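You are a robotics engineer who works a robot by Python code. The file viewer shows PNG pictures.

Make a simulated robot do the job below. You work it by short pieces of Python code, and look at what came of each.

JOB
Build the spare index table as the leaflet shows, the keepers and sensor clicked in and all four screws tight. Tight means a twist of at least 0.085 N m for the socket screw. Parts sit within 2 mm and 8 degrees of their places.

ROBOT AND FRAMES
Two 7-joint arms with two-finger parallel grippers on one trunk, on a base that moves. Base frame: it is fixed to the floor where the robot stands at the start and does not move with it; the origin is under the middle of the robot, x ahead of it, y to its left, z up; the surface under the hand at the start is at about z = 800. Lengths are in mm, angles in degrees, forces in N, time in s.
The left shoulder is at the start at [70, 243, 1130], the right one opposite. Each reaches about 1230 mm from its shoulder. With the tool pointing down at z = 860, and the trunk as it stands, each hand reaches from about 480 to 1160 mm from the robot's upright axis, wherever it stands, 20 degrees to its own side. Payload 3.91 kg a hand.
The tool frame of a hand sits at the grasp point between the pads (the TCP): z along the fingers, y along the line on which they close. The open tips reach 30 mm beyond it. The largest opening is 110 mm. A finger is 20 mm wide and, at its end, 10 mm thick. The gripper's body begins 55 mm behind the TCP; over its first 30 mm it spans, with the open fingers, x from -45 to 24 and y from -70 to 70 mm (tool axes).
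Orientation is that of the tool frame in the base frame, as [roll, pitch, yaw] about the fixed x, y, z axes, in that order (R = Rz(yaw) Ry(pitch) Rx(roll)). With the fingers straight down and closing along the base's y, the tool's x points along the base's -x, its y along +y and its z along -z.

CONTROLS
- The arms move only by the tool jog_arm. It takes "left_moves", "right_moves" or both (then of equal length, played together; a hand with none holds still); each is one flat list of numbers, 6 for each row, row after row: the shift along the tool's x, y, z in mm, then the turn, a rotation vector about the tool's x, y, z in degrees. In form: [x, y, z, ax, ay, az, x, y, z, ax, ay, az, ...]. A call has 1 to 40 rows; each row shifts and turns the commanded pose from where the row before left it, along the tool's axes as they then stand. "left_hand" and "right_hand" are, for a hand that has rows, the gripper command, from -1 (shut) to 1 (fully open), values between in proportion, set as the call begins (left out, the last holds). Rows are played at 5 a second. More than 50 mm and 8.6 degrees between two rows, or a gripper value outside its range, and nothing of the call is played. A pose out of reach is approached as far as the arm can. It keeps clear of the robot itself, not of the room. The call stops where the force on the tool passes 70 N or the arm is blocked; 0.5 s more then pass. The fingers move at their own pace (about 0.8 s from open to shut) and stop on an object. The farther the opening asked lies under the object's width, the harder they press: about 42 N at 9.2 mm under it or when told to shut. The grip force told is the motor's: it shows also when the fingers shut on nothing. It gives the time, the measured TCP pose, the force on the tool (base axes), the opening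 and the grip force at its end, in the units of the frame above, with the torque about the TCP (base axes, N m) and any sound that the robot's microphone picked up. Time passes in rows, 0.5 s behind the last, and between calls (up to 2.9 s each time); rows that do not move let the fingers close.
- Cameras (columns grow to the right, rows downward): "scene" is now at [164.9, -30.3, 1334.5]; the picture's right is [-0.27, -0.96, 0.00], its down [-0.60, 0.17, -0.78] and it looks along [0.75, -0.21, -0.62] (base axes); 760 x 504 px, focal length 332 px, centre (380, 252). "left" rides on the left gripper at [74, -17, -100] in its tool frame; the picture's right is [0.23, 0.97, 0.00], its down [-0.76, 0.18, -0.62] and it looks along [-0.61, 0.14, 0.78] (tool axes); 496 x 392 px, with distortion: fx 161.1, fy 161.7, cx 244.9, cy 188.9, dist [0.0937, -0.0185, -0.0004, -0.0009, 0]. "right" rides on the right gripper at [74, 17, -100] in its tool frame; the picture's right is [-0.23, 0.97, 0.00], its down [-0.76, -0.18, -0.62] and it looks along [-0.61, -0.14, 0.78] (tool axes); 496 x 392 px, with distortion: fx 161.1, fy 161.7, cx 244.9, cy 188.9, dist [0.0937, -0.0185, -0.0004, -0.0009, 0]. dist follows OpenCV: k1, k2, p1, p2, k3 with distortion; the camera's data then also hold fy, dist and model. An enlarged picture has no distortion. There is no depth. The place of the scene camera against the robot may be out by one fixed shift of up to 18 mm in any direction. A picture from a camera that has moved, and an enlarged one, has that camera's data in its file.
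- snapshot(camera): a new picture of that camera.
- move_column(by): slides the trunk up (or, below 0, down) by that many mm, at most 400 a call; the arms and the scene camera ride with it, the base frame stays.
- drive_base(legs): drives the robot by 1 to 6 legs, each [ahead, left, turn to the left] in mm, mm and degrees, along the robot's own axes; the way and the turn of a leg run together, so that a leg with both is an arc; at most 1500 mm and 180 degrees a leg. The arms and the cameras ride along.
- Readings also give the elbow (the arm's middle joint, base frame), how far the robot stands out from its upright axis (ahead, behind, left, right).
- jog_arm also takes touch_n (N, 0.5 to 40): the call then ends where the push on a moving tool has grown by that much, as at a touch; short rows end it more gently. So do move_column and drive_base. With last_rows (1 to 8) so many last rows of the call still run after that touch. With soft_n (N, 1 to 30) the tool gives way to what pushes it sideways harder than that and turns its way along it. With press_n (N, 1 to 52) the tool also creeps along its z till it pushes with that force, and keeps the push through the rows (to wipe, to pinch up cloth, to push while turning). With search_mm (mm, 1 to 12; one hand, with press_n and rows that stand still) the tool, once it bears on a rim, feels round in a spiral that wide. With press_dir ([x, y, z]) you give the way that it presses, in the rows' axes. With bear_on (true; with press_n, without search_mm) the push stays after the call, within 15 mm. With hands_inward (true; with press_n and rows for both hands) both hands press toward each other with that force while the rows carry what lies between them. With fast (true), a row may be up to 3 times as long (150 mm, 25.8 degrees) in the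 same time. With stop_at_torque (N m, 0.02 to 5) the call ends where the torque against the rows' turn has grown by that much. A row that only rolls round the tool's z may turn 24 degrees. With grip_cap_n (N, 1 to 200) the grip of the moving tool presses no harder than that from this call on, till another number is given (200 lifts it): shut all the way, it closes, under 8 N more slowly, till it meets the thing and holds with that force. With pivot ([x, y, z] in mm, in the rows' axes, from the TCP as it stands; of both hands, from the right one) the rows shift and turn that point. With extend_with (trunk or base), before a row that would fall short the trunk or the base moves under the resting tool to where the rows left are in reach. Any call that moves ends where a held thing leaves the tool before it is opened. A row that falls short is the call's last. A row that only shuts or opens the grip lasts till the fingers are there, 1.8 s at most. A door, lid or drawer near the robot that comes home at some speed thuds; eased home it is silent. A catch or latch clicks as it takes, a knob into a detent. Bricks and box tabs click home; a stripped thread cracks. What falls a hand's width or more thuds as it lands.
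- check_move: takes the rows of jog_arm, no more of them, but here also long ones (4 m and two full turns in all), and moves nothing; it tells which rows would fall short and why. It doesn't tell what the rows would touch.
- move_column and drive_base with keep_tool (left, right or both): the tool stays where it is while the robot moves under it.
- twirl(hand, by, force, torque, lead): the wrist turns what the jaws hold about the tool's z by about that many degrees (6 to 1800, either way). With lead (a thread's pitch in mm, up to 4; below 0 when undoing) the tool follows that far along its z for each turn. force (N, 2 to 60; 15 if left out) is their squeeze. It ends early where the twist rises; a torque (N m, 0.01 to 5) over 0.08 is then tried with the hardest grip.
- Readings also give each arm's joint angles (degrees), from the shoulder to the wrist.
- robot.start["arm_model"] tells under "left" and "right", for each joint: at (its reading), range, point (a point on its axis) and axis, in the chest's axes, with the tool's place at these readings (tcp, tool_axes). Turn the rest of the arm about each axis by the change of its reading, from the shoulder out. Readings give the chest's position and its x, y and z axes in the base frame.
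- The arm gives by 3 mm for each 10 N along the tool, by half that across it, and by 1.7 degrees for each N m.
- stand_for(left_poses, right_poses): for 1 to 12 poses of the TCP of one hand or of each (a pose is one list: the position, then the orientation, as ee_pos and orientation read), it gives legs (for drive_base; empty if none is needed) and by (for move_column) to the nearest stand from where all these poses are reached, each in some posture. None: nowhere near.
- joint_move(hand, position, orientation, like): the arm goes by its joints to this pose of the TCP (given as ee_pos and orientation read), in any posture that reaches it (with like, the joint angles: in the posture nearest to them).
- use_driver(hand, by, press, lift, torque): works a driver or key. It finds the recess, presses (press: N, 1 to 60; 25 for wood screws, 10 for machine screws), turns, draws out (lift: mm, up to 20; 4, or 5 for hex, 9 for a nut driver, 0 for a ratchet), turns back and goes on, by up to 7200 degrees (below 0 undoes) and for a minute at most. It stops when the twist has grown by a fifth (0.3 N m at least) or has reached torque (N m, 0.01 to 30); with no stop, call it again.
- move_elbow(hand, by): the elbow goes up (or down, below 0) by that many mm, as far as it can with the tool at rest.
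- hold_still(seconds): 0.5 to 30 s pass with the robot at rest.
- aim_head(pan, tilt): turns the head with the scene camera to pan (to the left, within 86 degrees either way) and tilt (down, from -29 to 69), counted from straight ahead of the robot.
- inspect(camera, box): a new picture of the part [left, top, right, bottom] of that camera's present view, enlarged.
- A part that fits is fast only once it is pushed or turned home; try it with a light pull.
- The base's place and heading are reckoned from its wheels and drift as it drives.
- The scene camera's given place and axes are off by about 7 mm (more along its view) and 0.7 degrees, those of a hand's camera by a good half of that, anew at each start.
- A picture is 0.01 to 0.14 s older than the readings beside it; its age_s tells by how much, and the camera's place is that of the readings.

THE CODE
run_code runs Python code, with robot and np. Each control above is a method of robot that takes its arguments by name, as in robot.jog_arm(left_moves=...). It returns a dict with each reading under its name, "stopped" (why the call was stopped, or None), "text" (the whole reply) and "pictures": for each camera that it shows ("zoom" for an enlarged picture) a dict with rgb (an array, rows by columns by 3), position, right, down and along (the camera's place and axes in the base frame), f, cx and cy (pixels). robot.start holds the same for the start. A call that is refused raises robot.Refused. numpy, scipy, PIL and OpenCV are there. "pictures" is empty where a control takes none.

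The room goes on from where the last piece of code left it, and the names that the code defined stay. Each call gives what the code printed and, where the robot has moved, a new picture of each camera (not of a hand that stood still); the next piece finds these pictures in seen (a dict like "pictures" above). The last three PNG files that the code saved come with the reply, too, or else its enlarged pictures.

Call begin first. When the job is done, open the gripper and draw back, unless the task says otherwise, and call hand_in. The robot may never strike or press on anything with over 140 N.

Request:
begin()

```text
The code runs in /workdir/runs/start0.
time_s: 0.0
left_ee_pos: [608.4, 202.4, 1135.3]
left_orientation: [179.9, -0.1, 180.0]
left_contact_force: [-0.1, -0.4, 0.6]
left_ft_torque: [0.01, 0.0, 0.03]
left_finger_gap: 109.8
left_grasp_force: 0.1
left_joint angles: [85.4, 49.3, -59.5, 122.7, -77.7, 114.1, -104.8]
left_elbow: [446.2, 628.5, 1120.2]
right_ee_pos: [752.7, -433.9, 1122.5]
right_orientation: [-179.9, -0.1, -179.9]
right_contact_force: [0.7, -0.1, 1.4]
right_ft_torque: [0.02, 0.01, 0.01]
right_finger_gap: 110.0
right_grasp_force: 0.1
right_joint angles: [81.3, 59.4, -57.3, 100.4, -90.3, 115.3, -140.3]
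right_elbow: [370.0, -688.9, 1102.2]
trunk travel left (down, up): [-575.0, 365.0]
robot x, y, heading: [-2.7, 3.1, -0.2]
stands out: [821.0, 270.0, 723.0, 788.0]
chest position: [10.2, -1.0, 1128.9]
chest axes: [[1.0, 0.0, -0.009], [0.0, 1.0, 0.0011], [0.009, -0.0011, 1.0]]
head pan, tilt: [-15.7, 38.1]
at 0 s; pictures: scene, right, left
```

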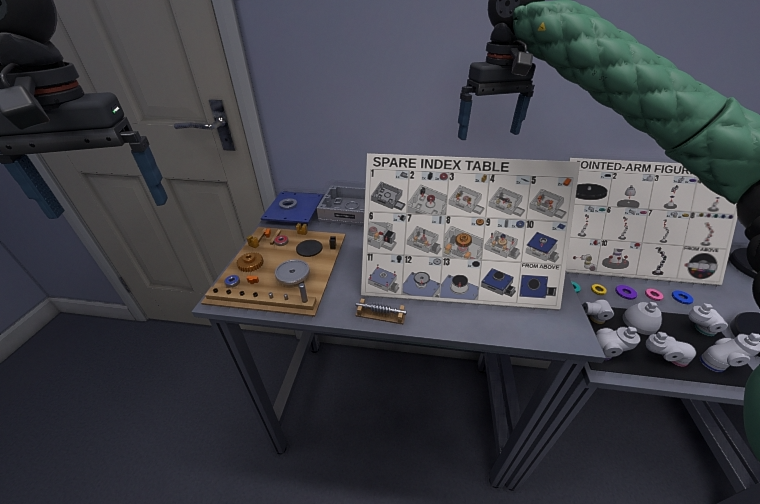

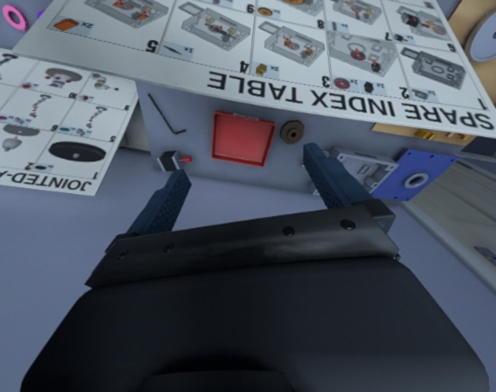

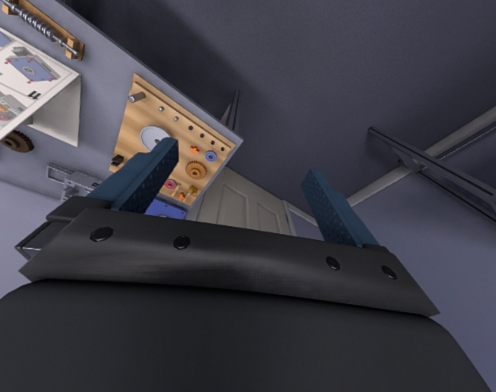

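```python
import json
from PIL import Image
print(robot.start.keys())
print(robot.start['arm_model'])
def save(p,name):
    Image.fromarray(np.asarray(p['rgb']).astype('uint8')).save(name)
r=robot.inspect(camera='scene',box=[355,148,585,315])
print(r['text'])
print({k:(v if k!='rgb' else v.shape) for k,v in r['pictures']['zoom'].items()})
save(r['pictures']['zoom'],'a.png')
r=robot.inspect(camera='scene',box=[195,175,415,335])
save(r['pictures']['zoom'],'b.png')
```

```text
dict_keys(['stopped', 'text', 'time_s', 'left_ee_pos', 'left_orientation', 'left_contact_force', 'left_ft_torque', 'left_finger_gap', 'left_grasp_force', 'left_joint angles', 'left_elbow', 'right_ee_pos', 'right_orientation', 'right_contact_force', 'right_ft_torque', 'right_finger_gap', 'right_grasp_force', 'right_joint angles', 'right_elbow', 'trunk travel left (down, up)', 'robot x, y, heading', 'stands out', 'chest position', 'chest axes', 'head pan, tilt', 'pictures', 'arm_model'])
{'left': {'at': [85.43, 49.27, -59.45, 122.69, -77.7, 114.14, -104.79], 'range': [[-66.0, 170.0], [-23.0, 147.0], [-147.0, 147.0], [2.0, 144.0], [-164.0, 164.0], [-115.0, 115.0], [-172.0, 172.0]], 'point': [[59.8, 157.1, 1.1], [59.8, 243.7, 1.0], [165.4, 366.7, -6.6], [437.3, 632.7, -7.2], [507.6, 504.2, 66.7], [584.5, 204.9, 207.1], [585.4, 204.9, 152.1]], 'axis': [[0.0, -1.0, 0.0011], [0.0706, 0.0011, 0.9975], [-0.6509, -0.7577, 0.0469], [0.3234, -0.3326, -0.8859], [-0.2266, 0.8817, -0.4138], [0.9665, 0.256, 0.0162], [-0.017, 0.0009, 0.9999]], 'slides': [False, False, False, False, False, False, False], 'tcp': [587.7, 204.7, 17.1], 'tool_axes': [[-0.9999, -0.0008, -0.017], [-0.0008, 1.0, -0.0009], [0.017, -0.0009, -0.9999]]}, 'right': {'at': [81.35, 59.36, -57.28, 100.43, -90.25, 115.28, -140.34], 'range': [[-66.0, 170.0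], [-23.0, 147.0], [-147.0, 147.0], [2.0, 144.0], [-164.0, 164.0], [-115.0, 115.0], [-172.0, 172.0]], 'point': [[59.8, -154.7, 1.5], [59.8, -241.3, 1.5], [141.6, -380.9, -10.0], [362.0, -690.7, -20.9], [495.8, -626.9, 49.4], [729.5, -430.7, 198.0], [730.5, -430.8, 143.0]], 'axis': [[0.0, -1.0, 0.0011], [-0.1415, -0.0011, -0.9899], [0.5044, -0.8605, -0.0712], [-0.3413, -0.2744, 0.899], [0.6886, 0.5779, 0.4379], [-0.6382, 0.7698, -0.0123], [0.0171, -0.0018, -0.9999]], 'slides': [False, False, False, False, False, False, False], 'tcp': [732.8, -431.1, 8.0], 'tool_axes': [[-0.9999, -0.0001, -0.0171], [-0.0001, 1.0, -0.0018], [0.0171, -0.0018, -0.9999]]}}
3.02 times; it has an f, cx and cy of its own
{'position': array([ 164.9,  -30.3, 1334.5]), 'right': array([-0.2708, -0.9626,  0.0014]), 'down': array([-0.6016,  0.1681, -0.7809]), 'along': array([ 0.7515, -0.2123, -0.6246]), 'f': 1000.7, 'cx': 108.4, 'cy': 313.9, 'age_s': 0.101, 'rgb': (504, 760, 3)}
at 0 s; pictures: a.png, b.png
```

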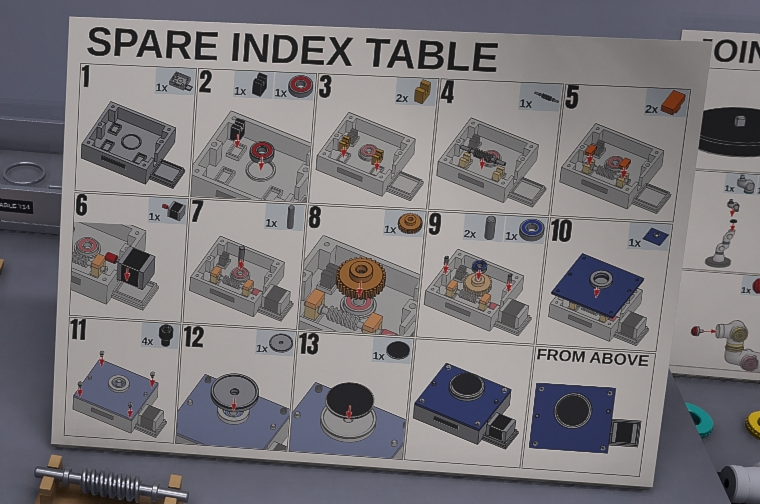

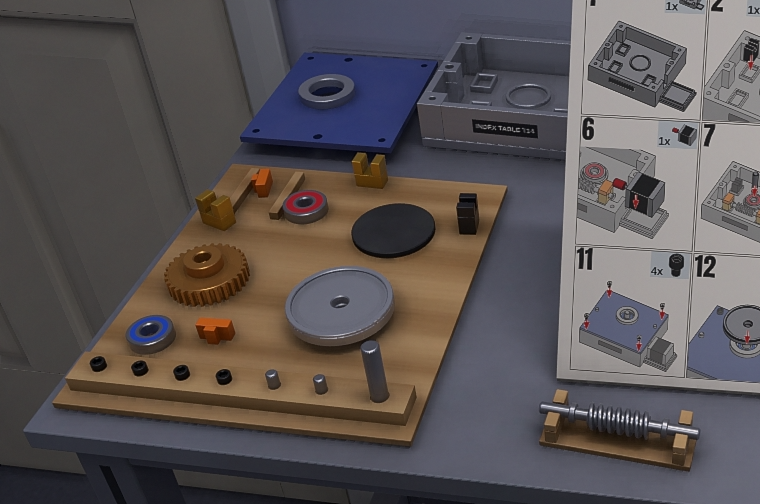

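```python
def zoom(cam,box,name):
    r=robot.inspect(camera=cam,box=[int(b) for b in box])
    p=r['pictures']['zoom']; save(p,name); return p
zoom('scene',[365,165,455,225],'a.png')
zoom('scene',[445,168,535,228],'b.png')
zoom('scene',[500,170,590,230],'c.png')
```

```text
at 0 s; pictures: a.png, b.png, c.png
```

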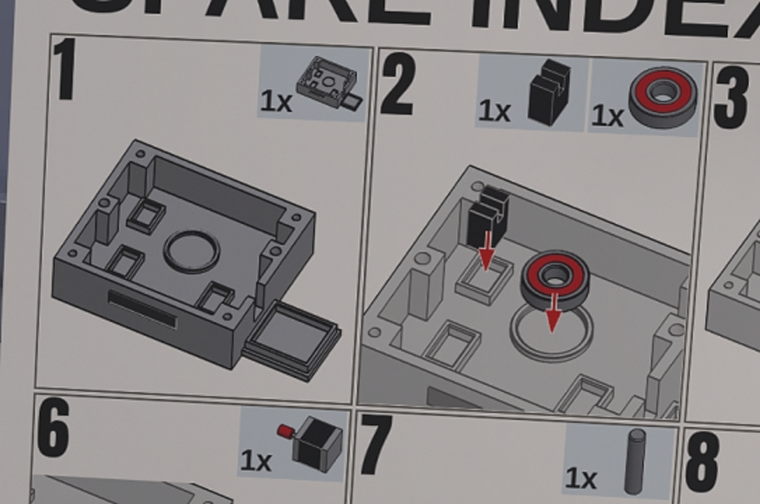

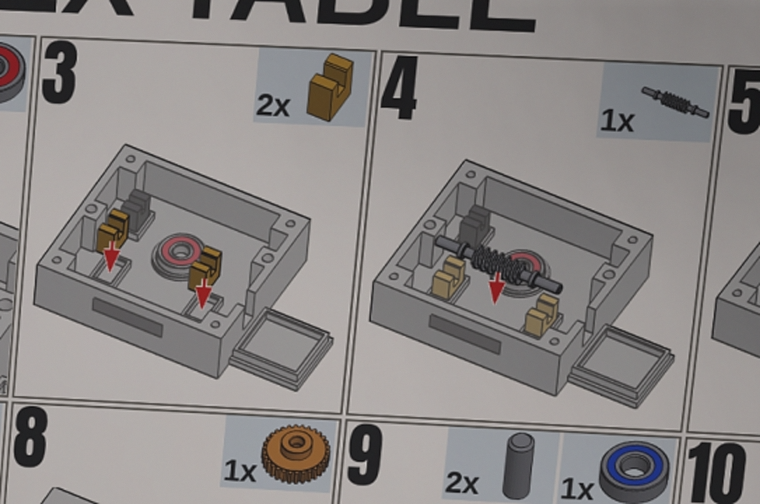

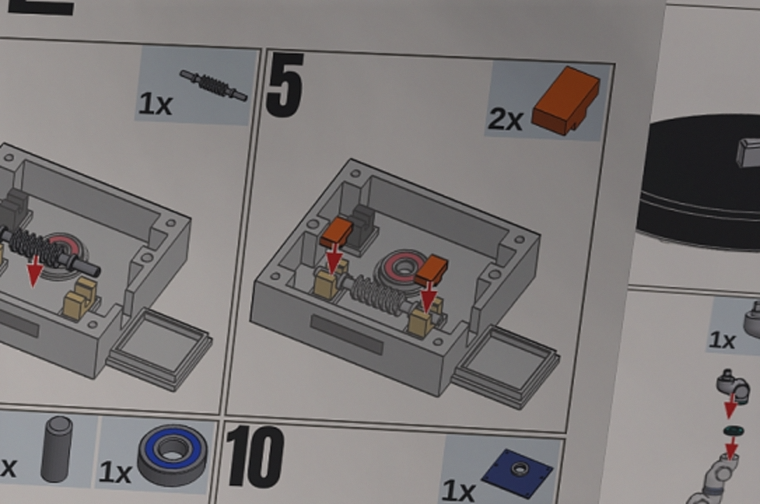

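```python
zoom('scene',[360,205,450,265],'a.png')
zoom('scene',[430,210,520,270],'b.png')
zoom('scene',[490,210,580,270],'c.png')
```

```text
at 0 s; pictures: a.png, b.png, c.png
```

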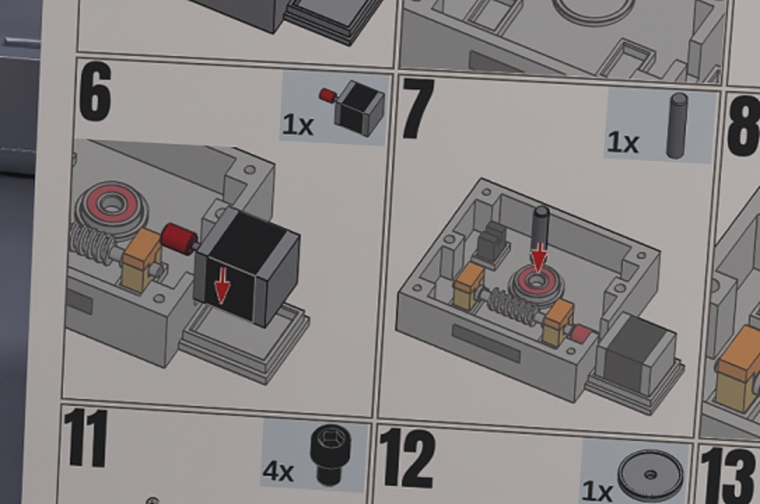

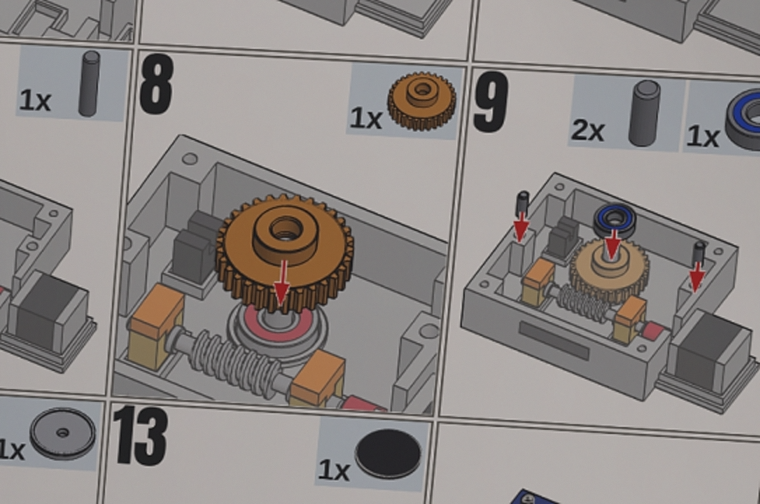

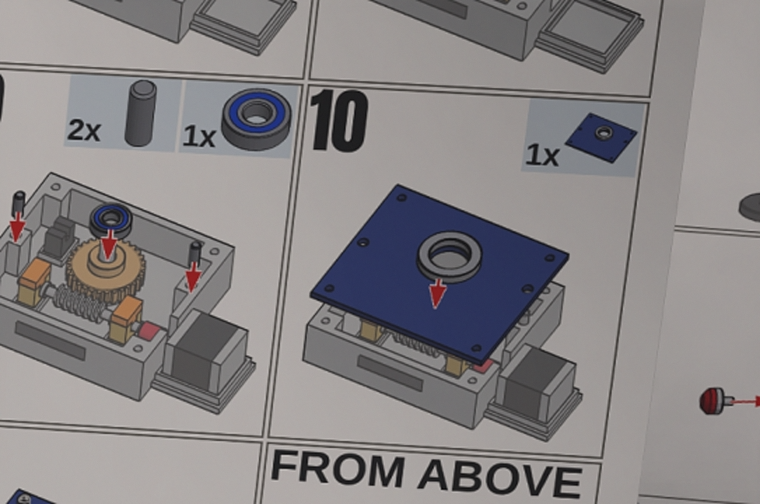

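```python
zoom('scene',[360,245,450,305],'a.png')
zoom('scene',[430,248,520,308],'b.png')
zoom('scene',[480,250,570,310],'c.png')
```

```text
at 0 s; pictures: a.png, b.png, c.png
```

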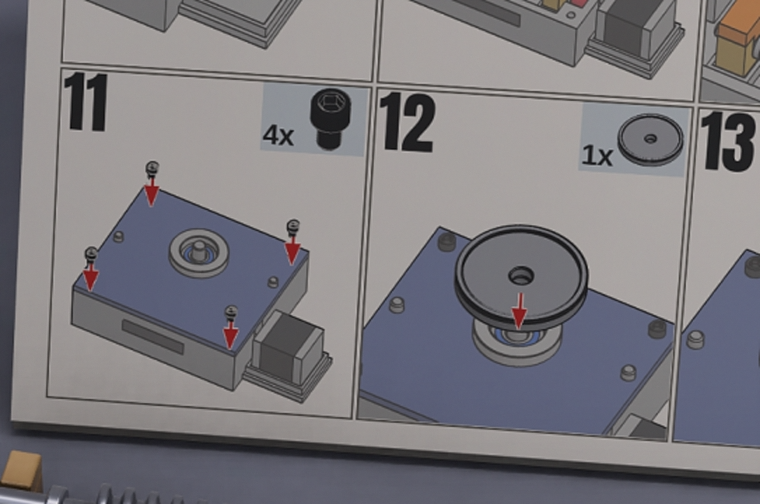

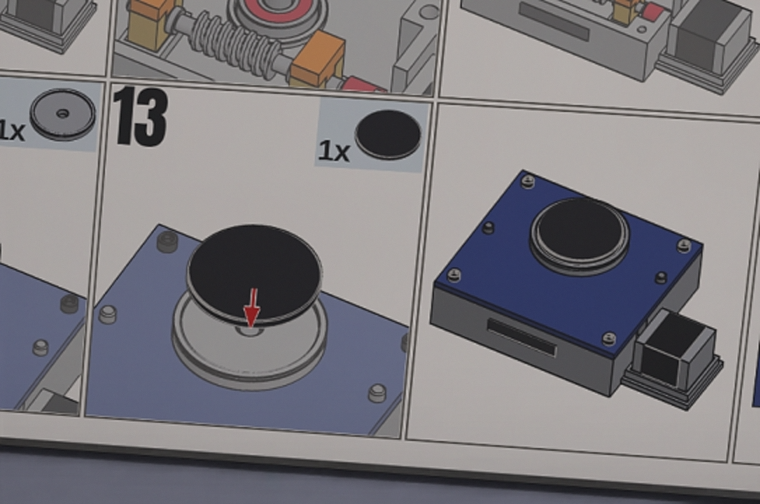

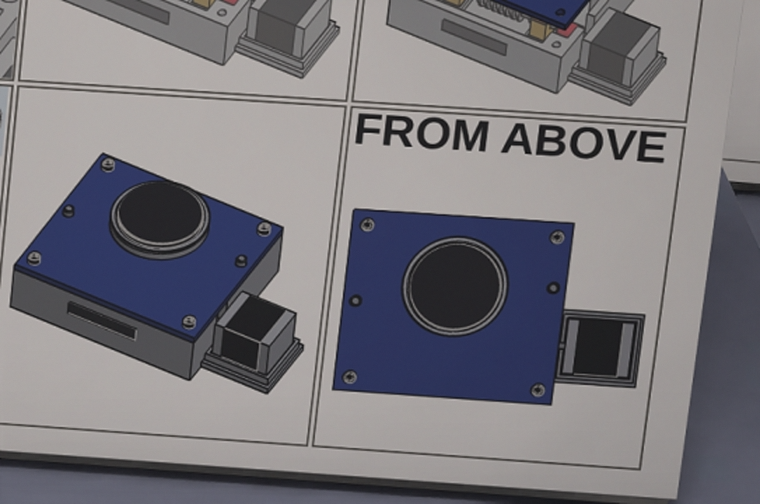

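```python
zoom('right',[130,70,320,200],'a.png')
zoom('right',[290,110,470,230],'b.png')
zoom('left',[0,40,260,240],'c.png')
for k,p in robot.start['pictures'].items():
    print(k,{kk:(v if kk!='rgb' else v.shape) for kk,v in p.items()})
```

```text
scene {'position': array([ 164.9,  -30.3, 1334.5]), 'right': array([-0.2708, -0.9626,  0.0014]), 'down': array([-0.6016,  0.1681, -0.7809]), 'along': array([ 0.7515, -0.2123, -0.6246]), 'f': 331.6, 'cx': 380.0, 'cy': 252.0, 'age_s': 0.101, 'rgb': (504, 760, 3)}
right {'position': array([ 680.9, -416.2, 1223.5]), 'right': array([ 0.2295,  0.9733, -0.0016]), 'down': array([ 0.7626, -0.1789,  0.6216]), 'along': array([ 0.6048, -0.1439, -0.7832]), 'f': 161.1, 'cx': 244.9, 'cy': 188.9, 'fy': 161.7, 'dist': array([ 0.0937, -0.0185, -0.0004, -0.0009,  0.    ]), 'model': 'radial', 'age_s': 0.084, 'rgb': (392, 496, 3)}
left {'position': array([ 534.9,  185.4, 1235.8]), 'right': array([-0.2269,  0.9739,  0.0026]), 'down': array([0.7627, 0.1761, 0.6222]), 'along': array([ 0.6056,  0.1431, -0.7828]), 'f': 161.1, 'cx': 244.9, 'cy': 188.9, 'fy': 161.7, 'dist': array([ 0.0937, -0.0185, -0.0004, -0.0009,  0.    ]), 'model': 'radial', 'age_s': 0.081, 'rgb': (392, 496, 3)}
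at 0 s; pictures: a.png, b.png, c.png
```

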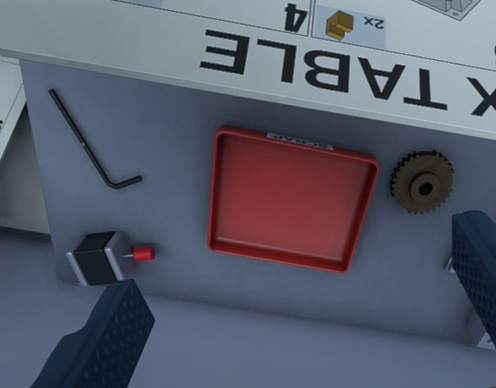

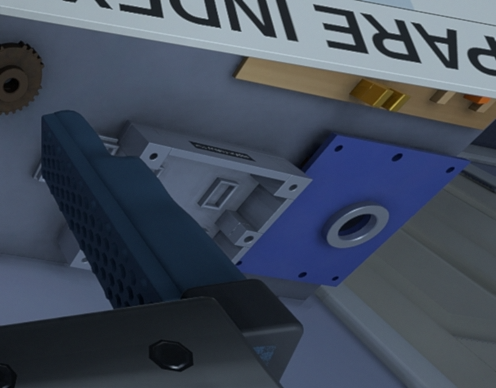

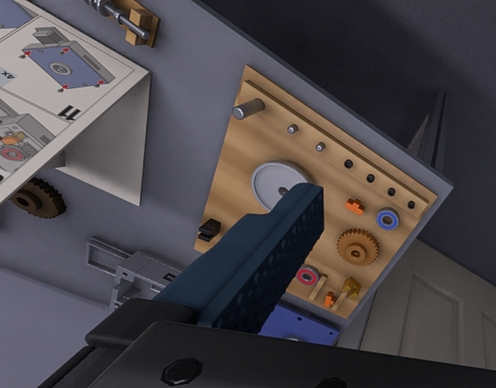

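```python
import cv2, time
from scipy.spatial.transform import Rotation as Rot
np.set_printoptions(precision=2,suppress=True,linewidth=160)
def Rm(rpy): return Rot.from_euler('xyz',rpy,degrees=True).as_matrix()
def rpy(R): return Rot.from_matrix(R).as_euler('xyz',degrees=True)
def ray(p,u,v):
    if 'dist' in p and p.get('dist') is not None:
        K=np.array([[p['f'],0,p['cx']],[0,p.get('fy',p['f']),p['cy']],[0,0,1]])
        x,y=cv2.undistortPointsIter(np.array([[[u,v]]],float),K,np.array(p['dist'],float),None,None,(3,50,1e-9))[0,0] if hasattr(cv2,'undistortPointsIter') else cv2.undistortPoints(np.array([[[u,v]]],float),K,np.array(p['dist'],float))[0,0]
    else:
        x=(u-p['cx'])/p['f']; y=(v-p['cy'])/p['f']
    d=x*np.array(p['right'])+y*np.array(p['down'])+np.array(p['along'])
    return np.array(p['position'],float),d/np.linalg.norm(d)
def onz(p,u,v,z):
    o,d=ray(p,u,v); return o+d*(z-o[2])/d[2]
def tri(obs):
    A=np.zeros((3,3));b=np.zeros(3);L=[]
    for p,u,v in obs:
        o,d=ray(p,u,v);M=np.eye(3)-np.outer(d,d);A+=M;b+=M@o;L.append((o,M))
    X=np.linalg.solve(A,b)
    return X,[round(float(np.linalg.norm(M@(X-o))),2) for o,M in L]
S=robot.start['pictures']['scene'];RP=robot.start['pictures']['right'];LP=robot.start['pictures']['left']
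for n,(u,v,z) in dict(tFL=(193,310,800),tFR=(605,357,800),bFL=(203,303,800),bFR=(314,315,800),bBR=(342,233,808),bBL=(262,226,808),lidFL=(261,221,805),lidBL=(279,193,805),hFL=(317,221,800),worm=(381,309,815),leafBL=(361,293,800),leafBR=(560,308,800)).items():
    print(n,onz(S,u,v,z))
print('leafTL',tri([(S,367,153),(RP,436,141)]))
print('leafTR',tri([(S,577,161),(RP,12,49)]))
for n,(u,v,z) in dict(motor=(168,160,820),key=(165,118,800),tray=(243,138,800),old=(292,131,810),hous=(355,170,830),lid=(416,180,810)).items():
    print(n,onz(RP,u,v,z))
```

```text
tFL [725.36 222.19 800.  ]
tFR [ 396.43 -528.78  800.  ]
bFL [741.04 204.43 800.  ]
bFR [642.62 -22.54 800.  ]
bBR [ 906.52 -131.62  808.  ]
bBL [1000.62   79.    808.  ]
lidFL [1032.78   82.32  805.  ]
lidBL [1189.97   25.24  805.  ]
hFL [997.06 -74.01 800.  ]
worm [ 608.03 -157.85  815.  ]
leafBL [ 678.2  -131.36  800.  ]
leafBR [ 520.59 -529.94  800.  ]
leafTL (array([ 827.6 , -200.97, 1038.24]), [21.85, 21.85])
leafTR (array([ 648.56, -563.59, 1073.47]), [1.93, 1.93])
motor [ 846.03 -672.78  820.  ]
key [ 750.79 -632.42  800.  ]
tray [ 838.81 -459.28  800.  ]
old [ 847.03 -334.25  810.  ]
hous [ 989.69 -177.59  830.  ]
lid [1082.72    4.05  810.  ]
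at 0 s; pictures: none, as the robot has not moved
```

```python
ST=dict(robot.start)
def upd(r,show=False):
    for k,v in r.items():
        if k not in('pictures',): ST[k]=v
    if show: print(r['text'])
    return r
r=upd(robot.move_column(by=220))
th=np.radians(-23.6); U=np.array([np.cos(th),np.sin(th)]);V=np.array([-np.sin(th),np.cos(th)])
tgt=100*U+230*V
d=tgt-np.array(ST['robot x, y, heading'][:2])
r=upd(robot.drive_base(legs=[[float(d[0]),float(d[1]),0],[0,0,-23.4]]),True)
r=upd(robot.aim_head(pan=0,tilt=48))
```

```text
time_s: 7.1
left_ee_pos: [826.2, 111.9, 1354.8]
left_orientation: [179.9, -0.2, 156.5]
left_contact_force: [1.0, 0.2, -0.2]
left_ft_torque: [0.0, 0.0, 0.03]
left_finger_gap: 109.8
left_grasp_force: 0.1
left_joint angles: [85.5, 49.4, -59.2, 122.8, -77.4, 114.3, -104.7]
left_elbow: [846.5, 570.5, 1338.6]
right_ee_pos: [705.9, -529.0, 1343.9]
right_orientation: [180.0, 0.0, 156.5]
right_contact_force: [1.2, 0.4, 0.4]
right_ft_torque: [0.03, -0.01, -0.02]
right_finger_gap: 110.0
right_grasp_force: 0.0
right_joint angles: [81.5, 59.4, -57.3, 100.6, -90.0, 115.5, -140.1]
right_elbow: [251.4, -616.9, 1324.9]
trunk travel left (down, up): [-793.0, 147.0]
robot x, y, heading: [183.0, 169.5, -23.9]
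stands out: [822.0, 270.0, 725.0, 787.0]
chest position: [197.8, 162.7, 1346.7]
chest axes: [[0.917, -0.3989, -0.0095], [0.3989, 0.917, 0.0001], [0.0087, -0.0039, 1.0]]
head pan, tilt: [-15.7, 38.1]
at 8 s; pictures: scene, right, left
```

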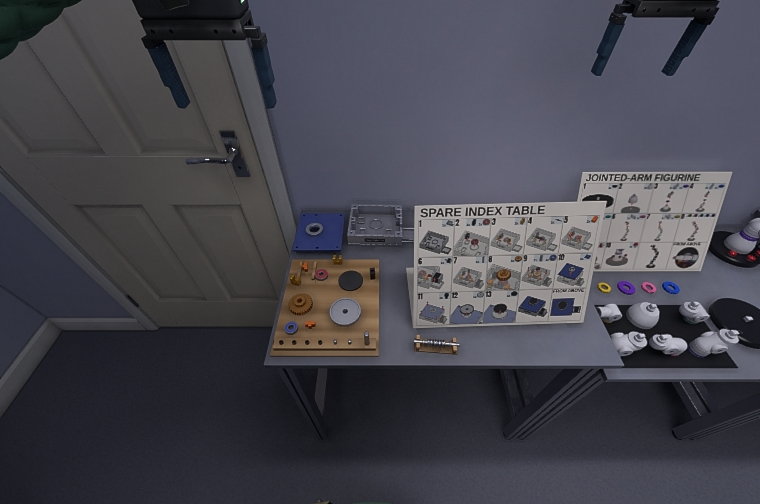

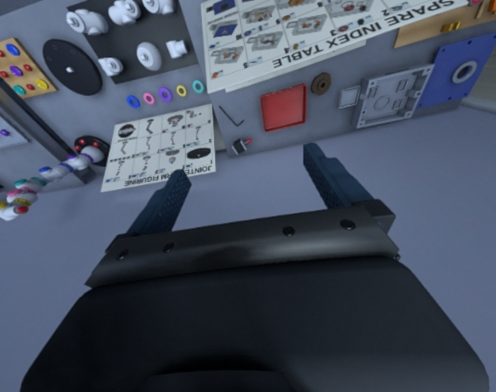

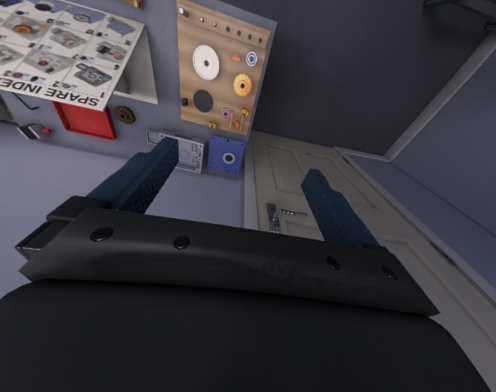

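```python
S2=seen['scene'];R2=seen['right'];L2=seen['left']
zA=zoom('scene',[285,190,425,270],'a.png')
zB=zoom('scene',[270,245,390,320],'b.png')
zC=zoom('scene',[265,290,390,365],'c.png')
print({k:(v if k!='rgb' else v.shape) for k,v in S2.items()})
```

```text
{'position': array([ 332. ,  102.5, 1535.1]), 'right': array([-0.4 , -0.92, -0.  ]), 'down': array([-0.69,  0.3 , -0.66]), 'along': array([ 0.61, -0.26, -0.75]), 'f': 331.6, 'cx': 380.0, 'cy': 252.0, 'age_s': 0.089, 'rgb': (504, 760, 3)}
at 8 s; pictures: a.png, b.png, c.png
```

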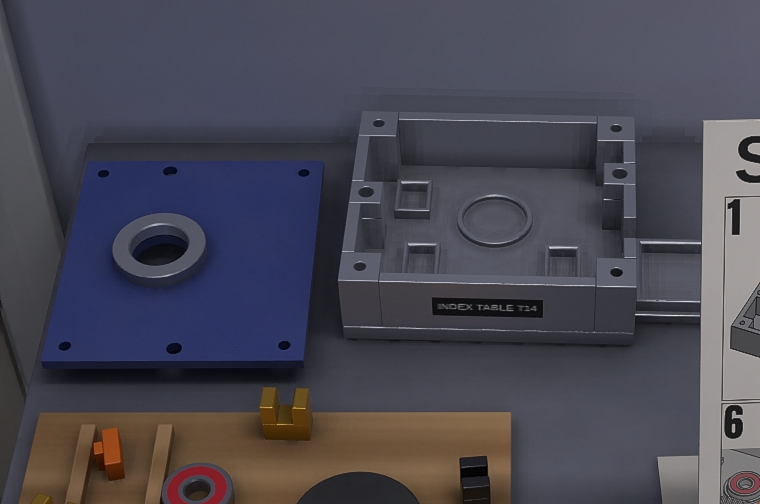

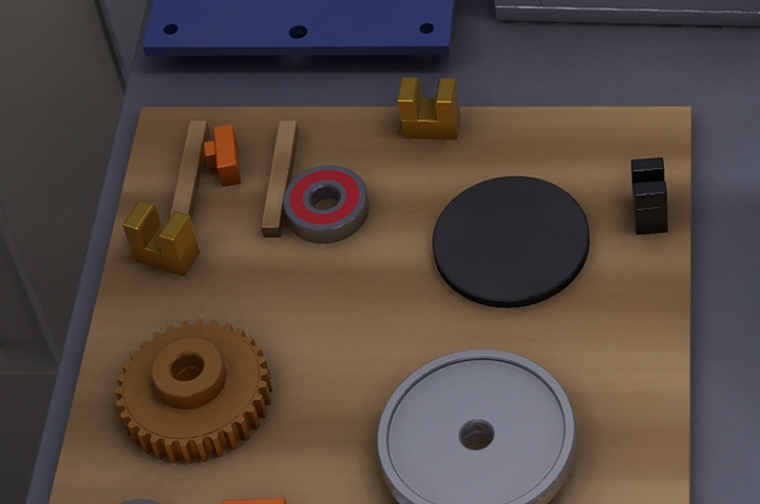

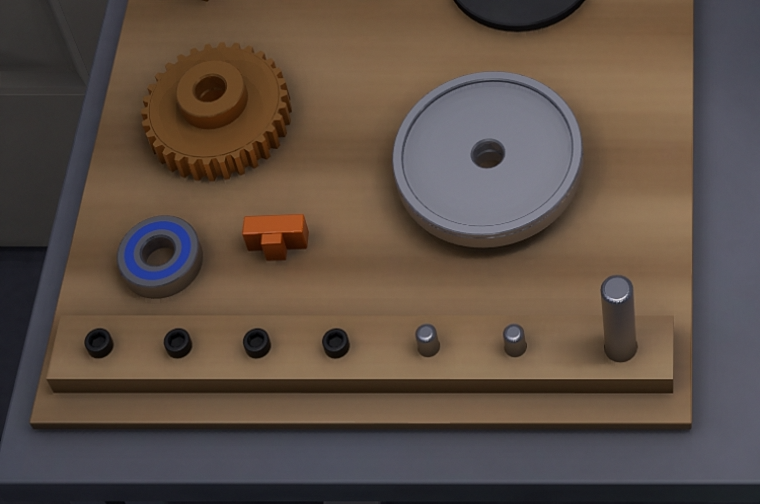

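```python
TH=-23.6
RW=Rot.from_euler('z',TH,degrees=True).as_matrix()   # table frame W -> base
def toW(p): return RW.T@np.asarray(p,float)
def toB(p): return RW@np.asarray(p,float)
def Rz(a): return Rot.from_euler('z',a,degrees=True).as_matrix()
def Ry(a): return Rot.from_euler('y',a,degrees=True).as_matrix()
def Rx(a): return Rot.from_euler('x',a,degrees=True).as_matrix()
DOWN=np.diag([-1.,1,-1])
def ori(yaw=0,tilt=0,roll=0):
    # tilt>0: fingers point away from the camera side (ahead for yaw 0)
    return Rz(yaw)@Ry(-tilt)@Rx(roll)@DOWN
def pose(h):
    return toW(ST[h+'_ee_pos']), RW.T@Rm(ST[h+'_orientation'])
def desc(h):
    p,R=pose(h); e=Rot.from_matrix(R@DOWN).as_euler('xyz',degrees=True)
    return f"{h} p={p} yaw={e[2]:.2f} tilt={-e[1]:.2f} roll={e[0]:.2f} gap={ST[h+'_finger_gap']} gf={ST[h+'_grasp_force']} F={toW(ST[h+'_contact_force'])} T={toW(ST[h+'_ft_torque'])}"
def mkrows(p0,R0,way,step=30,astep=7,ease=True):
    rows=[];pc,Rc=np.array(p0,float),R0
    for p1,R1 in way:
        p1=np.array(p1,float)
        rv=Rot.from_matrix(Rc.T@R1).as_rotvec()
        n=max(1,int(np.ceil(max(np.linalg.norm(p1-pc)/step,np.degrees(np.linalg.norm(rv))/astep)-1e-6)))
        w=np.ones(n)
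        if ease and n>=3: w=np.r_[0.5,np.ones(n-1),0.5]
        s=np.cumsum(w)/w.sum()
        pa,Ra=pc.copy(),Rc.copy()
        for t in s:
            pn=pa+(p1-pa)*t; Rn=Ra@Rot.from_rotvec(rv*t).as_matrix()
            rows.append(np.r_[Rc.T@(pn-pc),np.degrees(Rot.from_matrix(Rc.T@Rn).as_rotvec())])
            pc,Rc=pn,Rn
    return rows
def flat(rows): return [float(x) for r in rows for x in r]
def extra(r):
    L=[l for l in r['text'].split('\n') if not any(l.startswith(k) for k in('time_s','left_','right_','trunk','robot x','stands','chest','head pan'))]
    return ' | '.join(L)
def jog(h,rows,grip=None,quiet=False,**kw):
    a={h+'_moves':flat(rows)}
    if grip is not None: a[h+'_hand']=float(grip)
    r=upd(robot.jog_arm(**a,**kw))
    e=extra(r)
    if r['stopped'] or e: print('  >>',r['stopped'],'|',e)
    if not quiet: print(desc(h))
    return r
def gcmd(mm): return float(np.clip(mm/55.-1,-1,1))
def path(h,way,step=30,astep=7,grip=None,quiet=False,**kw):
    p0,R0=pose(h)
    rows=mkrows(p0,R0,way,step,astep)
    r=None
    while rows:
        r=jog(h,rows[:40],grip,quiet or len(rows)>40,**kw); rows=rows[40:]
        if r['stopped']: break
    return r
def go(h,p=None,R=None,**kw):
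    p0,R0=pose(h)
    return path(h,[(p0 if p is None else p,R0 if R is None else R)],**kw)
def chk(h,way):
    p0,R0=pose(h); rows=[];pc,Rc=p0,R0
    for p1,R1 in way:
        rows.append(np.r_[Rc.T@(np.array(p1)-pc),np.degrees(Rot.from_matrix(Rc.T@R1).as_rotvec())]);pc,Rc=np.array(p1,float),R1
    return robot.check_move(**{h+'_moves':flat(rows)})['text']
# arm model
AM=robot.start['arm_model']
def fk(h,q=None):
    m=AM[h]; q=ST[h+'_joint angles'] if q is None else q
    T=np.eye(4);pts=[]
    for i in range(7):
        pt=np.array(m['point'][i]);pts.append((T@np.r_[pt,1])[:3])
        ax=np.array(m['axis'][i]);ax/=np.linalg.norm(ax)
        R=Rot.from_rotvec(ax*np.radians(q[i]-m['at'][i])).as_matrix()
        A=np.eye(4);A[:3,:3]=R;A[:3,3]=pt-R@pt;T=T@A
    pts.append((T@np.r_[m['tcp'],1])[:3])
    C=np.array(ST['chest axes']).T;c=np.array(ST['chest position'])
    return np.array([toW(C@p+c) for p in pts]), RW.T@C@T[:3,:3]@np.array(m['tool_axes']).T
print(desc('left'));print(desc('right'));print(fk('left')[0])
print('leafTL',toW(tri([(S,367,153),(S2,414,205)])[0]),tri([(S,367,153),(S2,414,205)])[1])
print('leafTR',toW(tri([(S,577,161),(S2,605,202)])[0]))
print('leafBL',toW(tri([(S,361,293),(S2,413,326)])[0]))
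print('tFL',toW(tri([(S,193,310),(S2,265,362)])[0]))
print('tFR',toW(tri([(S,605,357),(S2,623,364)])[0]))
for n,(u,v,z) in dict(tBL=(90,143,800),tBR=(690,143,800),hBL=(362,112,845),hFL=(338,280,845),hFLb=(344,338,800)).items(): print(n,toW(onz(zA,u,v,z)))
print(chk('left',[([720,360,1000],ori())]))
```

```text
left p=[ 711.31  431.57 1354.4 ] yaw=0.10 tilt=-0.10 roll=0.30 gap=109.8 gf=0.1 F=[0.34 0.48 0.3 ] T=[-0.04 -0.03 -0.02]
right p=[ 856.6  -204.46 1343.  ] yaw=0.10 tilt=-0.00 roll=0.10 gap=110.0 gf=0.0 F=[0.21 0.53 0.  ] T=[ 0.   -0.01 -0.02]
[[ 174.12  385.02 1347.86]
 [ 173.97  471.61 1347.87]
 [ 279.24  594.85 1339.61]
 [ 550.51  861.47 1337.31]
 [ 621.28  733.   1410.81]
 [ 699.1   433.73 1550.73]
 [ 699.5   433.84 1495.72]
 [ 700.59  433.93 1360.7 ]]
leafTL [ 813.4   155.01 1067.35] [0.05, 0.05]
leafTR [ 815.04 -253.31 1074.19]
leafBL [663.76 148.45 811.29]
tFL [576.06 492.   801.52]
tFR [ 573.85 -324.67  801.21]
tBL [1102.64  491.1   800.  ]
tBR [1102.68  121.98  800.  ]
hBL [1078.7   319.38  845.  ]
hFL [940.56 324.21 845.  ]
hFLb [939.68 324.2  800.  ]
every row is in reach
at 8 s; pictures: scene
```

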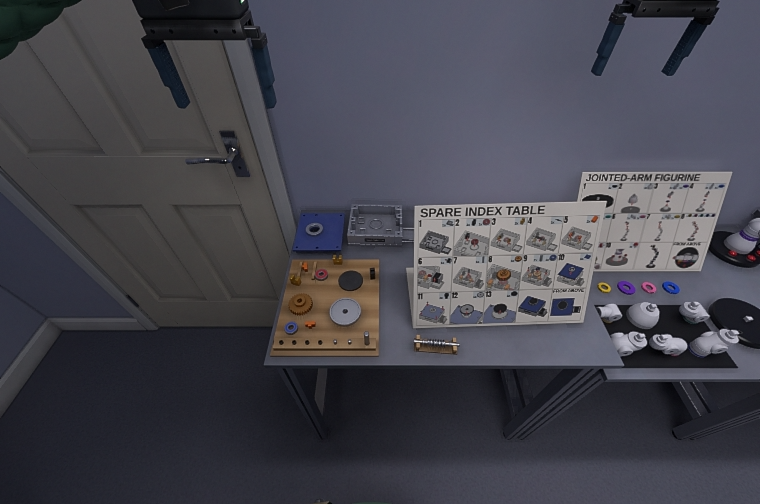

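```python
print('wall',toW(onz(S2,200,327,0)),toW(onz(S2,100,329,0)),toW(onz(S2,540,388,0)))
print('handle',toW(tri([(S,175,126),(S2,187,162)])[0]), 'plate',toW(tri([(S,209,100),(S2,220,131)])[0]))
r=go('left',[760,370,980],ori())
print(r['text'])
```

```text
wall [1106.86 1158.61    0.  ] [1094.98 1668.6     0.  ] [ 800.38 -495.85   -0.  ]
handle [1048.26  757.48 1019.95] plate [1103.85  663.44 1080.14]
  >> None | left joints allow a turn about the tool's z of: [60.0, -290.0]
left p=[759.72 370.22 981.  ] yaw=0.10 tilt=-0.10 roll=0.20 gap=109.8 gf=0.2 F=[-0.79  0.31 -0.2 ] T=[-0.01 -0.04  0.01]
time_s: 12.2
left_ee_pos: [844.4, 35.1, 981.0]
left_orientation: [179.8, -0.1, 156.5]
left_contact_force: [-0.6, 0.6, -0.2]
left_ft_torque: [-0.02, -0.03, 0.01]
left_finger_gap: 109.8
left_grasp_force: 0.2
left_joint angles: [70.2, 45.5, -86.0, 116.9, -107.3, 87.1, -108.6]
left_elbow: [842.3, 540.5, 1210.6]
right_ee_pos: [703.3, -530.0, 1343.0]
right_orientation: [179.9, 0.0, 156.5]
right_contact_force: [0.8, -0.3, 0.9]
right_ft_torque: [-0.03, 0.0, 0.03]
right_finger_gap: 110.0
right_grasp_force: 0.1
right_joint angles: [81.8, 59.5, -57.6, 100.7, -89.8, 115.4, -140.0]
right_elbow: [248.0, -616.3, 1325.4]
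left joints allow a turn about the tool's z of: [60.0, -290.0]
trunk travel left (down, up): [-793.0, 147.0]
robot x, y, heading: [183.0, 169.5, -23.9]
stands out: [821.0, 270.0, 681.0, 790.0]
chest position: [196.2, 161.1, 1345.9]
chest axes: [[0.917, -0.3988, -0.0093], [0.3988, 0.917, 0.0014], [0.008, -0.005, 1.0]]
head pan, tilt: [0.0, 47.9]
at 12 s; pictures: scene, left
```

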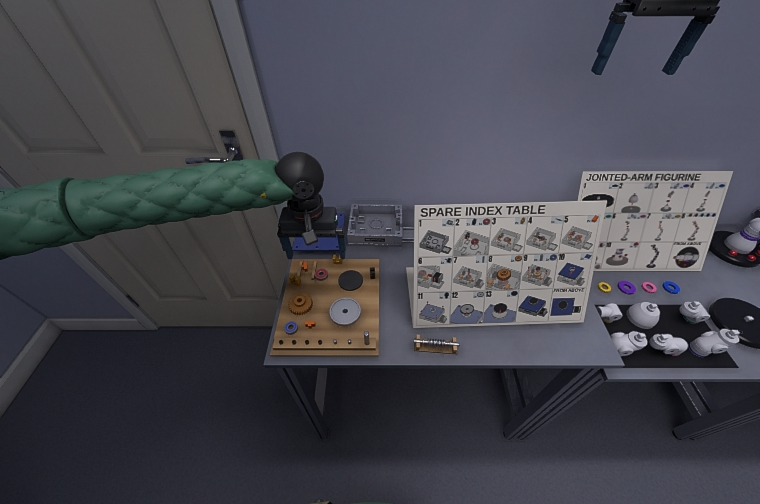

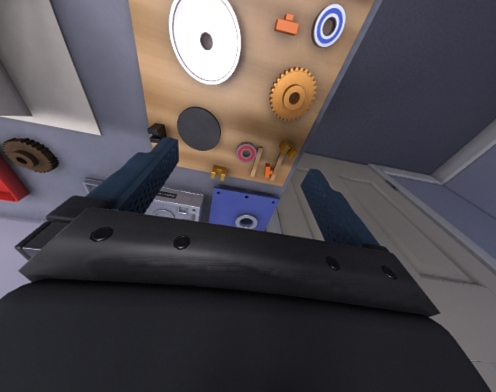

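```python
def extra(r):
    L=[l for l in r['text'].split('\n') if l.strip() and not any(l.startswith(k) for k in('time_s','left_','right_','trunk','robot x','stands','chest','head pan','left joints allow','right joints allow'))]
    return ' | '.join(L)
def vp(P,yaw,tilt,roll,d,spin=0):
    R=ori(yaw,tilt,roll)@Rz(spin); return (np.array(P)-d*R[:,2],R)
PL=[745,60,950]
calL=[vp(PL,-20,35,0,160),vp(PL,-45,40,0,150),vp(PL,-45,50,0,200,40),vp(PL,-20,50,0,130,40),vp(PL,0,35,0,170,-30),vp(PL,-20,25,0,190,-60),vp(PL,-40,35,0,140,-90),vp(PL,-20,45,0,210,-40),vp(PL,-10,25,0,150,0)]
for p,R in calL: print(p, p-190*R[:,2])
print(chk('left',[([620,300,1080],ori())]+calL))
PR=[745,-120,950]
calR=[vp(PR,10,35,0,160),vp(PR,35,40,0,150),vp(PR,35,50,0,200,-40),vp(PR,10,50,0,130,-40),vp(PR,-15,35,0,170,20),vp(PR,10,25,0,190,-60),vp(PR,20,35,0,140,-90),vp(PR,10,45,0,210,20),vp(PR,0,25,0,150,0)]
print(chk('right',[([620,-150,1200],ori())]+calR))
```

```text
[ 658.76   91.39 1081.06] [ 556.36  128.66 1236.7 ]
[ 676.82  128.18 1064.91] [ 590.46  214.54 1210.46]
[ 636.66  168.34 1078.56] [ 533.75  271.25 1200.69]
[ 651.42   94.06 1033.56] [ 514.65  143.84 1155.69]
[ 647.49   60.   1089.26] [ 538.51   60.   1244.89]
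[ 669.55   87.46 1122.2 ] [ 594.09  114.93 1294.4 ]
[ 683.49  111.62 1064.68] [ 600.    181.67 1220.32]
[ 605.46  110.79 1098.49] [ 479.21  156.74 1232.84]
[ 682.57   71.01 1085.95] [ 603.49   84.95 1258.14]
every row is in reach
right hand would fall short: row 6, 7, 8, 9, 10 (row 6: joint 4 at its end (1 is at the shoulder); short by 57.0 mm and 64.0 degrees; another posture of the arm reaches the last pose; with extend_with the robot looks for a place from which the rows are in reach)
at 12 s; pictures: scene
```

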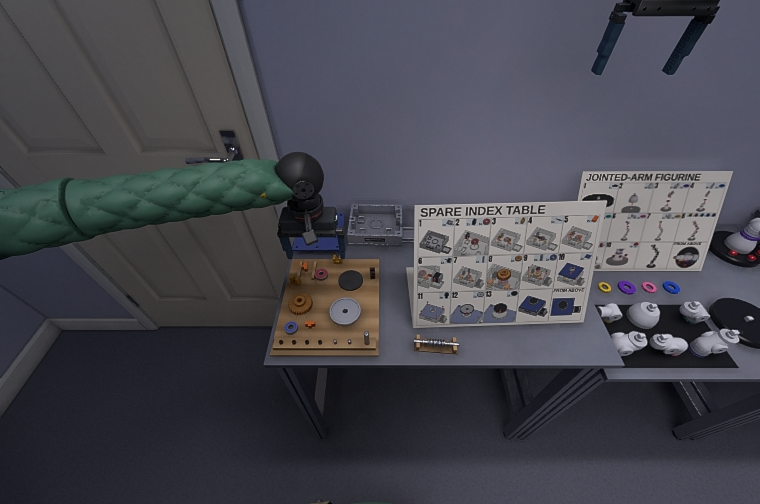

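```python
CAL={'left':np.zeros(6),'right':np.zeros(6),'scene':np.zeros(6)}
class Pic:
    def __init__(s,cam,p):
        s.cam=cam; s.rgb=np.asarray(p['rgb']).astype('uint8'); s.f=p['f']; s.fy=p.get('fy',p['f']); s.cx=p['cx']; s.cy=p['cy']; s.dist=p.get('dist')
        M=np.c_[p['right'],p['down'],p['along']]; u,_,vt=np.linalg.svd(M)
        s.Rn=RW.T@(u@vt); s.on=toW(p['position'])
        s.tool=pose(cam) if cam!='scene' else None
    def ext(s,cal=None):
        c=CAL[s.cam] if cal is None else cal
        return s.on+s.Rn@c[:3], s.Rn@Rot.from_rotvec(np.radians(c[3:6])).as_matrix()
    def proj(s,X,cal=None):
        o,R=s.ext(cal); Y=(np.asarray(X,float)-o)@R
        x=Y[...,0]/Y[...,2]; y=Y[...,1]/Y[...,2]
        if s.dist is not None:
            k1,k2,p1,p2,k3=s.dist; r2=x*x+y*y; g=1+k1*r2+k2*r2*r2
            x,y=x*g+2*p1*x*y+p2*(r2+2*x*x), y*g+p1*(r2+2*y*y)+2*p2*x*y
        return np.stack([s.f*x+s.cx+PXO,s.fy*y+s.cy+PXO],-1)
    def ray(s,u,v,cal=None):
        o,R=s.ext(cal); x=(u-s.cx-PXO)/s.f; y=(v-s.cy-PXO)/s.fy
        if s.dist is not None:
            k1,k2,p1,p2,k3=s.dist; x0,y0=x,y
            for _ in range(30):
                r2=x*x+y*y; g=1+k1*r2+k2*r2*r2
                x,y=(x0-2*p1*x*y-p2*(r2+2*x*x))/g,(y0-p1*(r2+2*y*y)-2*p2*x*y)/g
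        d=R@np.array([x,y,1.]); return o,d/np.linalg.norm(d)
    def onz(s,u,v,z):
        o,d=s.ray(u,v); return o+d*(z-o[2])/d[2]
    def save(s,n): Image.fromarray(s.rgb).save(n); return s
PXO=-0.5
def snap(cam):
    r=robot.snapshot(camera=cam); return Pic(cam,r['pictures'][cam])
def insp(cam,box):
    r=robot.inspect(camera=cam,box=[int(round(b)) for b in box]); return Pic(cam,r['pictures']['zoom'])
def look(cam,X,w=100,name=None,full=None):
    full=full or snap(cam); H,W=full.rgb.shape[:2]; u,v=full.proj(X); h=w*H/W
    u=np.clip(u,w/2,W-w/2); v=np.clip(v,h/2,H-h/2)
    p=insp(cam,[u-w/2,v-h/2,u+w/2,v+h/2])
    if name: p.save(name)
    return p
def triW(obs):
    A=np.zeros((3,3));b=np.zeros(3);L=[]
    for p,u,v in obs:
        o,d=p.ray(u,v);M=np.eye(3)-np.outer(d,d);A+=M;b+=M@o;L.append((o,M))
    X=np.linalg.solve(A,b)
    return X,[round(float(np.linalg.norm(M@(X-o))),2) for o,M in L]
def sheet(pics,name,cols=3):
    ims=[p.rgb if hasattr(p,'rgb') else p for p in pics]; H=max(i.shape[0] for i in ims);W=max(i.shape[1] for i in ims)
    cols=min(cols,len(ims)); rows=-(-len(ims)//cols); o=np.zeros((rows*H,cols*W,3),'uint8')
    for k,i in enumerate(ims): o[k//cols*H:k//cols*H+i.shape[0],k%cols*W:k%cols*W+i.shape[1]]=i
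    Image.fromarray(o).save(name)
go('left',[620,300,1080],ori())
CL=[]
for p,R in calL:
    r=go('left',p,R)
    if r['stopped']: break
    upd(robot.hold_still(seconds=0.7))
    CL.append(look('left',PL,150))
sheet(CL,'a.png')
print([(c.f,c.fy,c.cx,c.cy) for c in CL])
```

```text
left p=[ 619.52  301.22 1080.  ] yaw=0.10 tilt=-0.00 roll=-0.30 gap=109.8 gf=0.0 F=[ 0.7  -0.35 -0.1 ] T=[ 0.04 -0.01  0.  ]
left p=[ 656.96   91.14 1081.5 ] yaw=-20.00 tilt=35.10 roll=0.00 gap=109.8 gf=0.1 F=[-0.84 -0.58 -0.3 ] T=[-0.02  0.01  0.02]
left p=[ 677.13  126.9  1065.2 ] yaw=-44.90 tilt=39.80 roll=0.10 gap=109.8 gf=0.1 F=[-0.33  0.51 -1.  ] T=[ 0.02 -0.05  0.  ]
left p=[ 637.37  169.44 1077.6 ] yaw=-98.20 tilt=36.00 roll=37.60 gap=109.8 gf=0.0 F=[ 0.31  0.03 -1.  ] T=[-0.01 -0.01 -0.01]
left p=[ 651.48   93.43 1035.4 ] yaw=-72.40 tilt=35.70 roll=37.30 gap=109.8 gf=0.0 F=[0.65 0.5  0.4 ] T=[ 0.04 -0.01  0.01]
left p=[ 647.63   61.53 1088.6 ] yaw=35.60 tilt=29.60 roll=-19.50 gap=109.8 gf=0.1 F=[ 0.19 -0.68  1.  ] T=[0.02 0.02 0.  ]
left p=[ 669.13   86.52 1122.8 ] yaw=42.60 tilt=12.10 roll=-21.90 gap=109.8 gf=0.1 F=[-0.13  0.05  0.  ] T=[-0.04  0.02 -0.01]
left p=[ 683.57  111.16 1065.2 ] yaw=49.80 tilt=0.40 roll=-34.90 gap=109.8 gf=0.1 F=[0.76 0.01 0.5 ] T=[-0.02 -0.04  0.02]
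left p=[ 605.11  111.15 1096.5 ] yaw=29.80 tilt=32.90 roll=-32.60 gap=109.8 gf=0.0 F=[-0.09 -0.04  0.6 ] T=[-0.01 -0.    0.02]
left p=[ 682.09   69.59 1087.3 ] yaw=-9.80 tilt=25.10 roll=-0.00 gap=109.8 gf=0.1 F=[-0.7   0.35 -1.1 ] T=[0.03 0.01 0.01]
[(542.9, 542.9, 250.4, 414.9), (542.6, 542.6, 253.7, 407.0), (543.5, 543.5, 250.4, 438.5), (542.9, 542.9, 250.4, 396.2), (542.9, 542.9, 250.4, 419.5), (543.1, 543.1, 247.3, 430.6), (542.9, 542.9, 250.4, 400.8), (543.1, 543.1, 247.3, 438.5), (542.9, 542.9, 244.0, 413.4)]
at 37 s; pictures: scene, left, a.png
```

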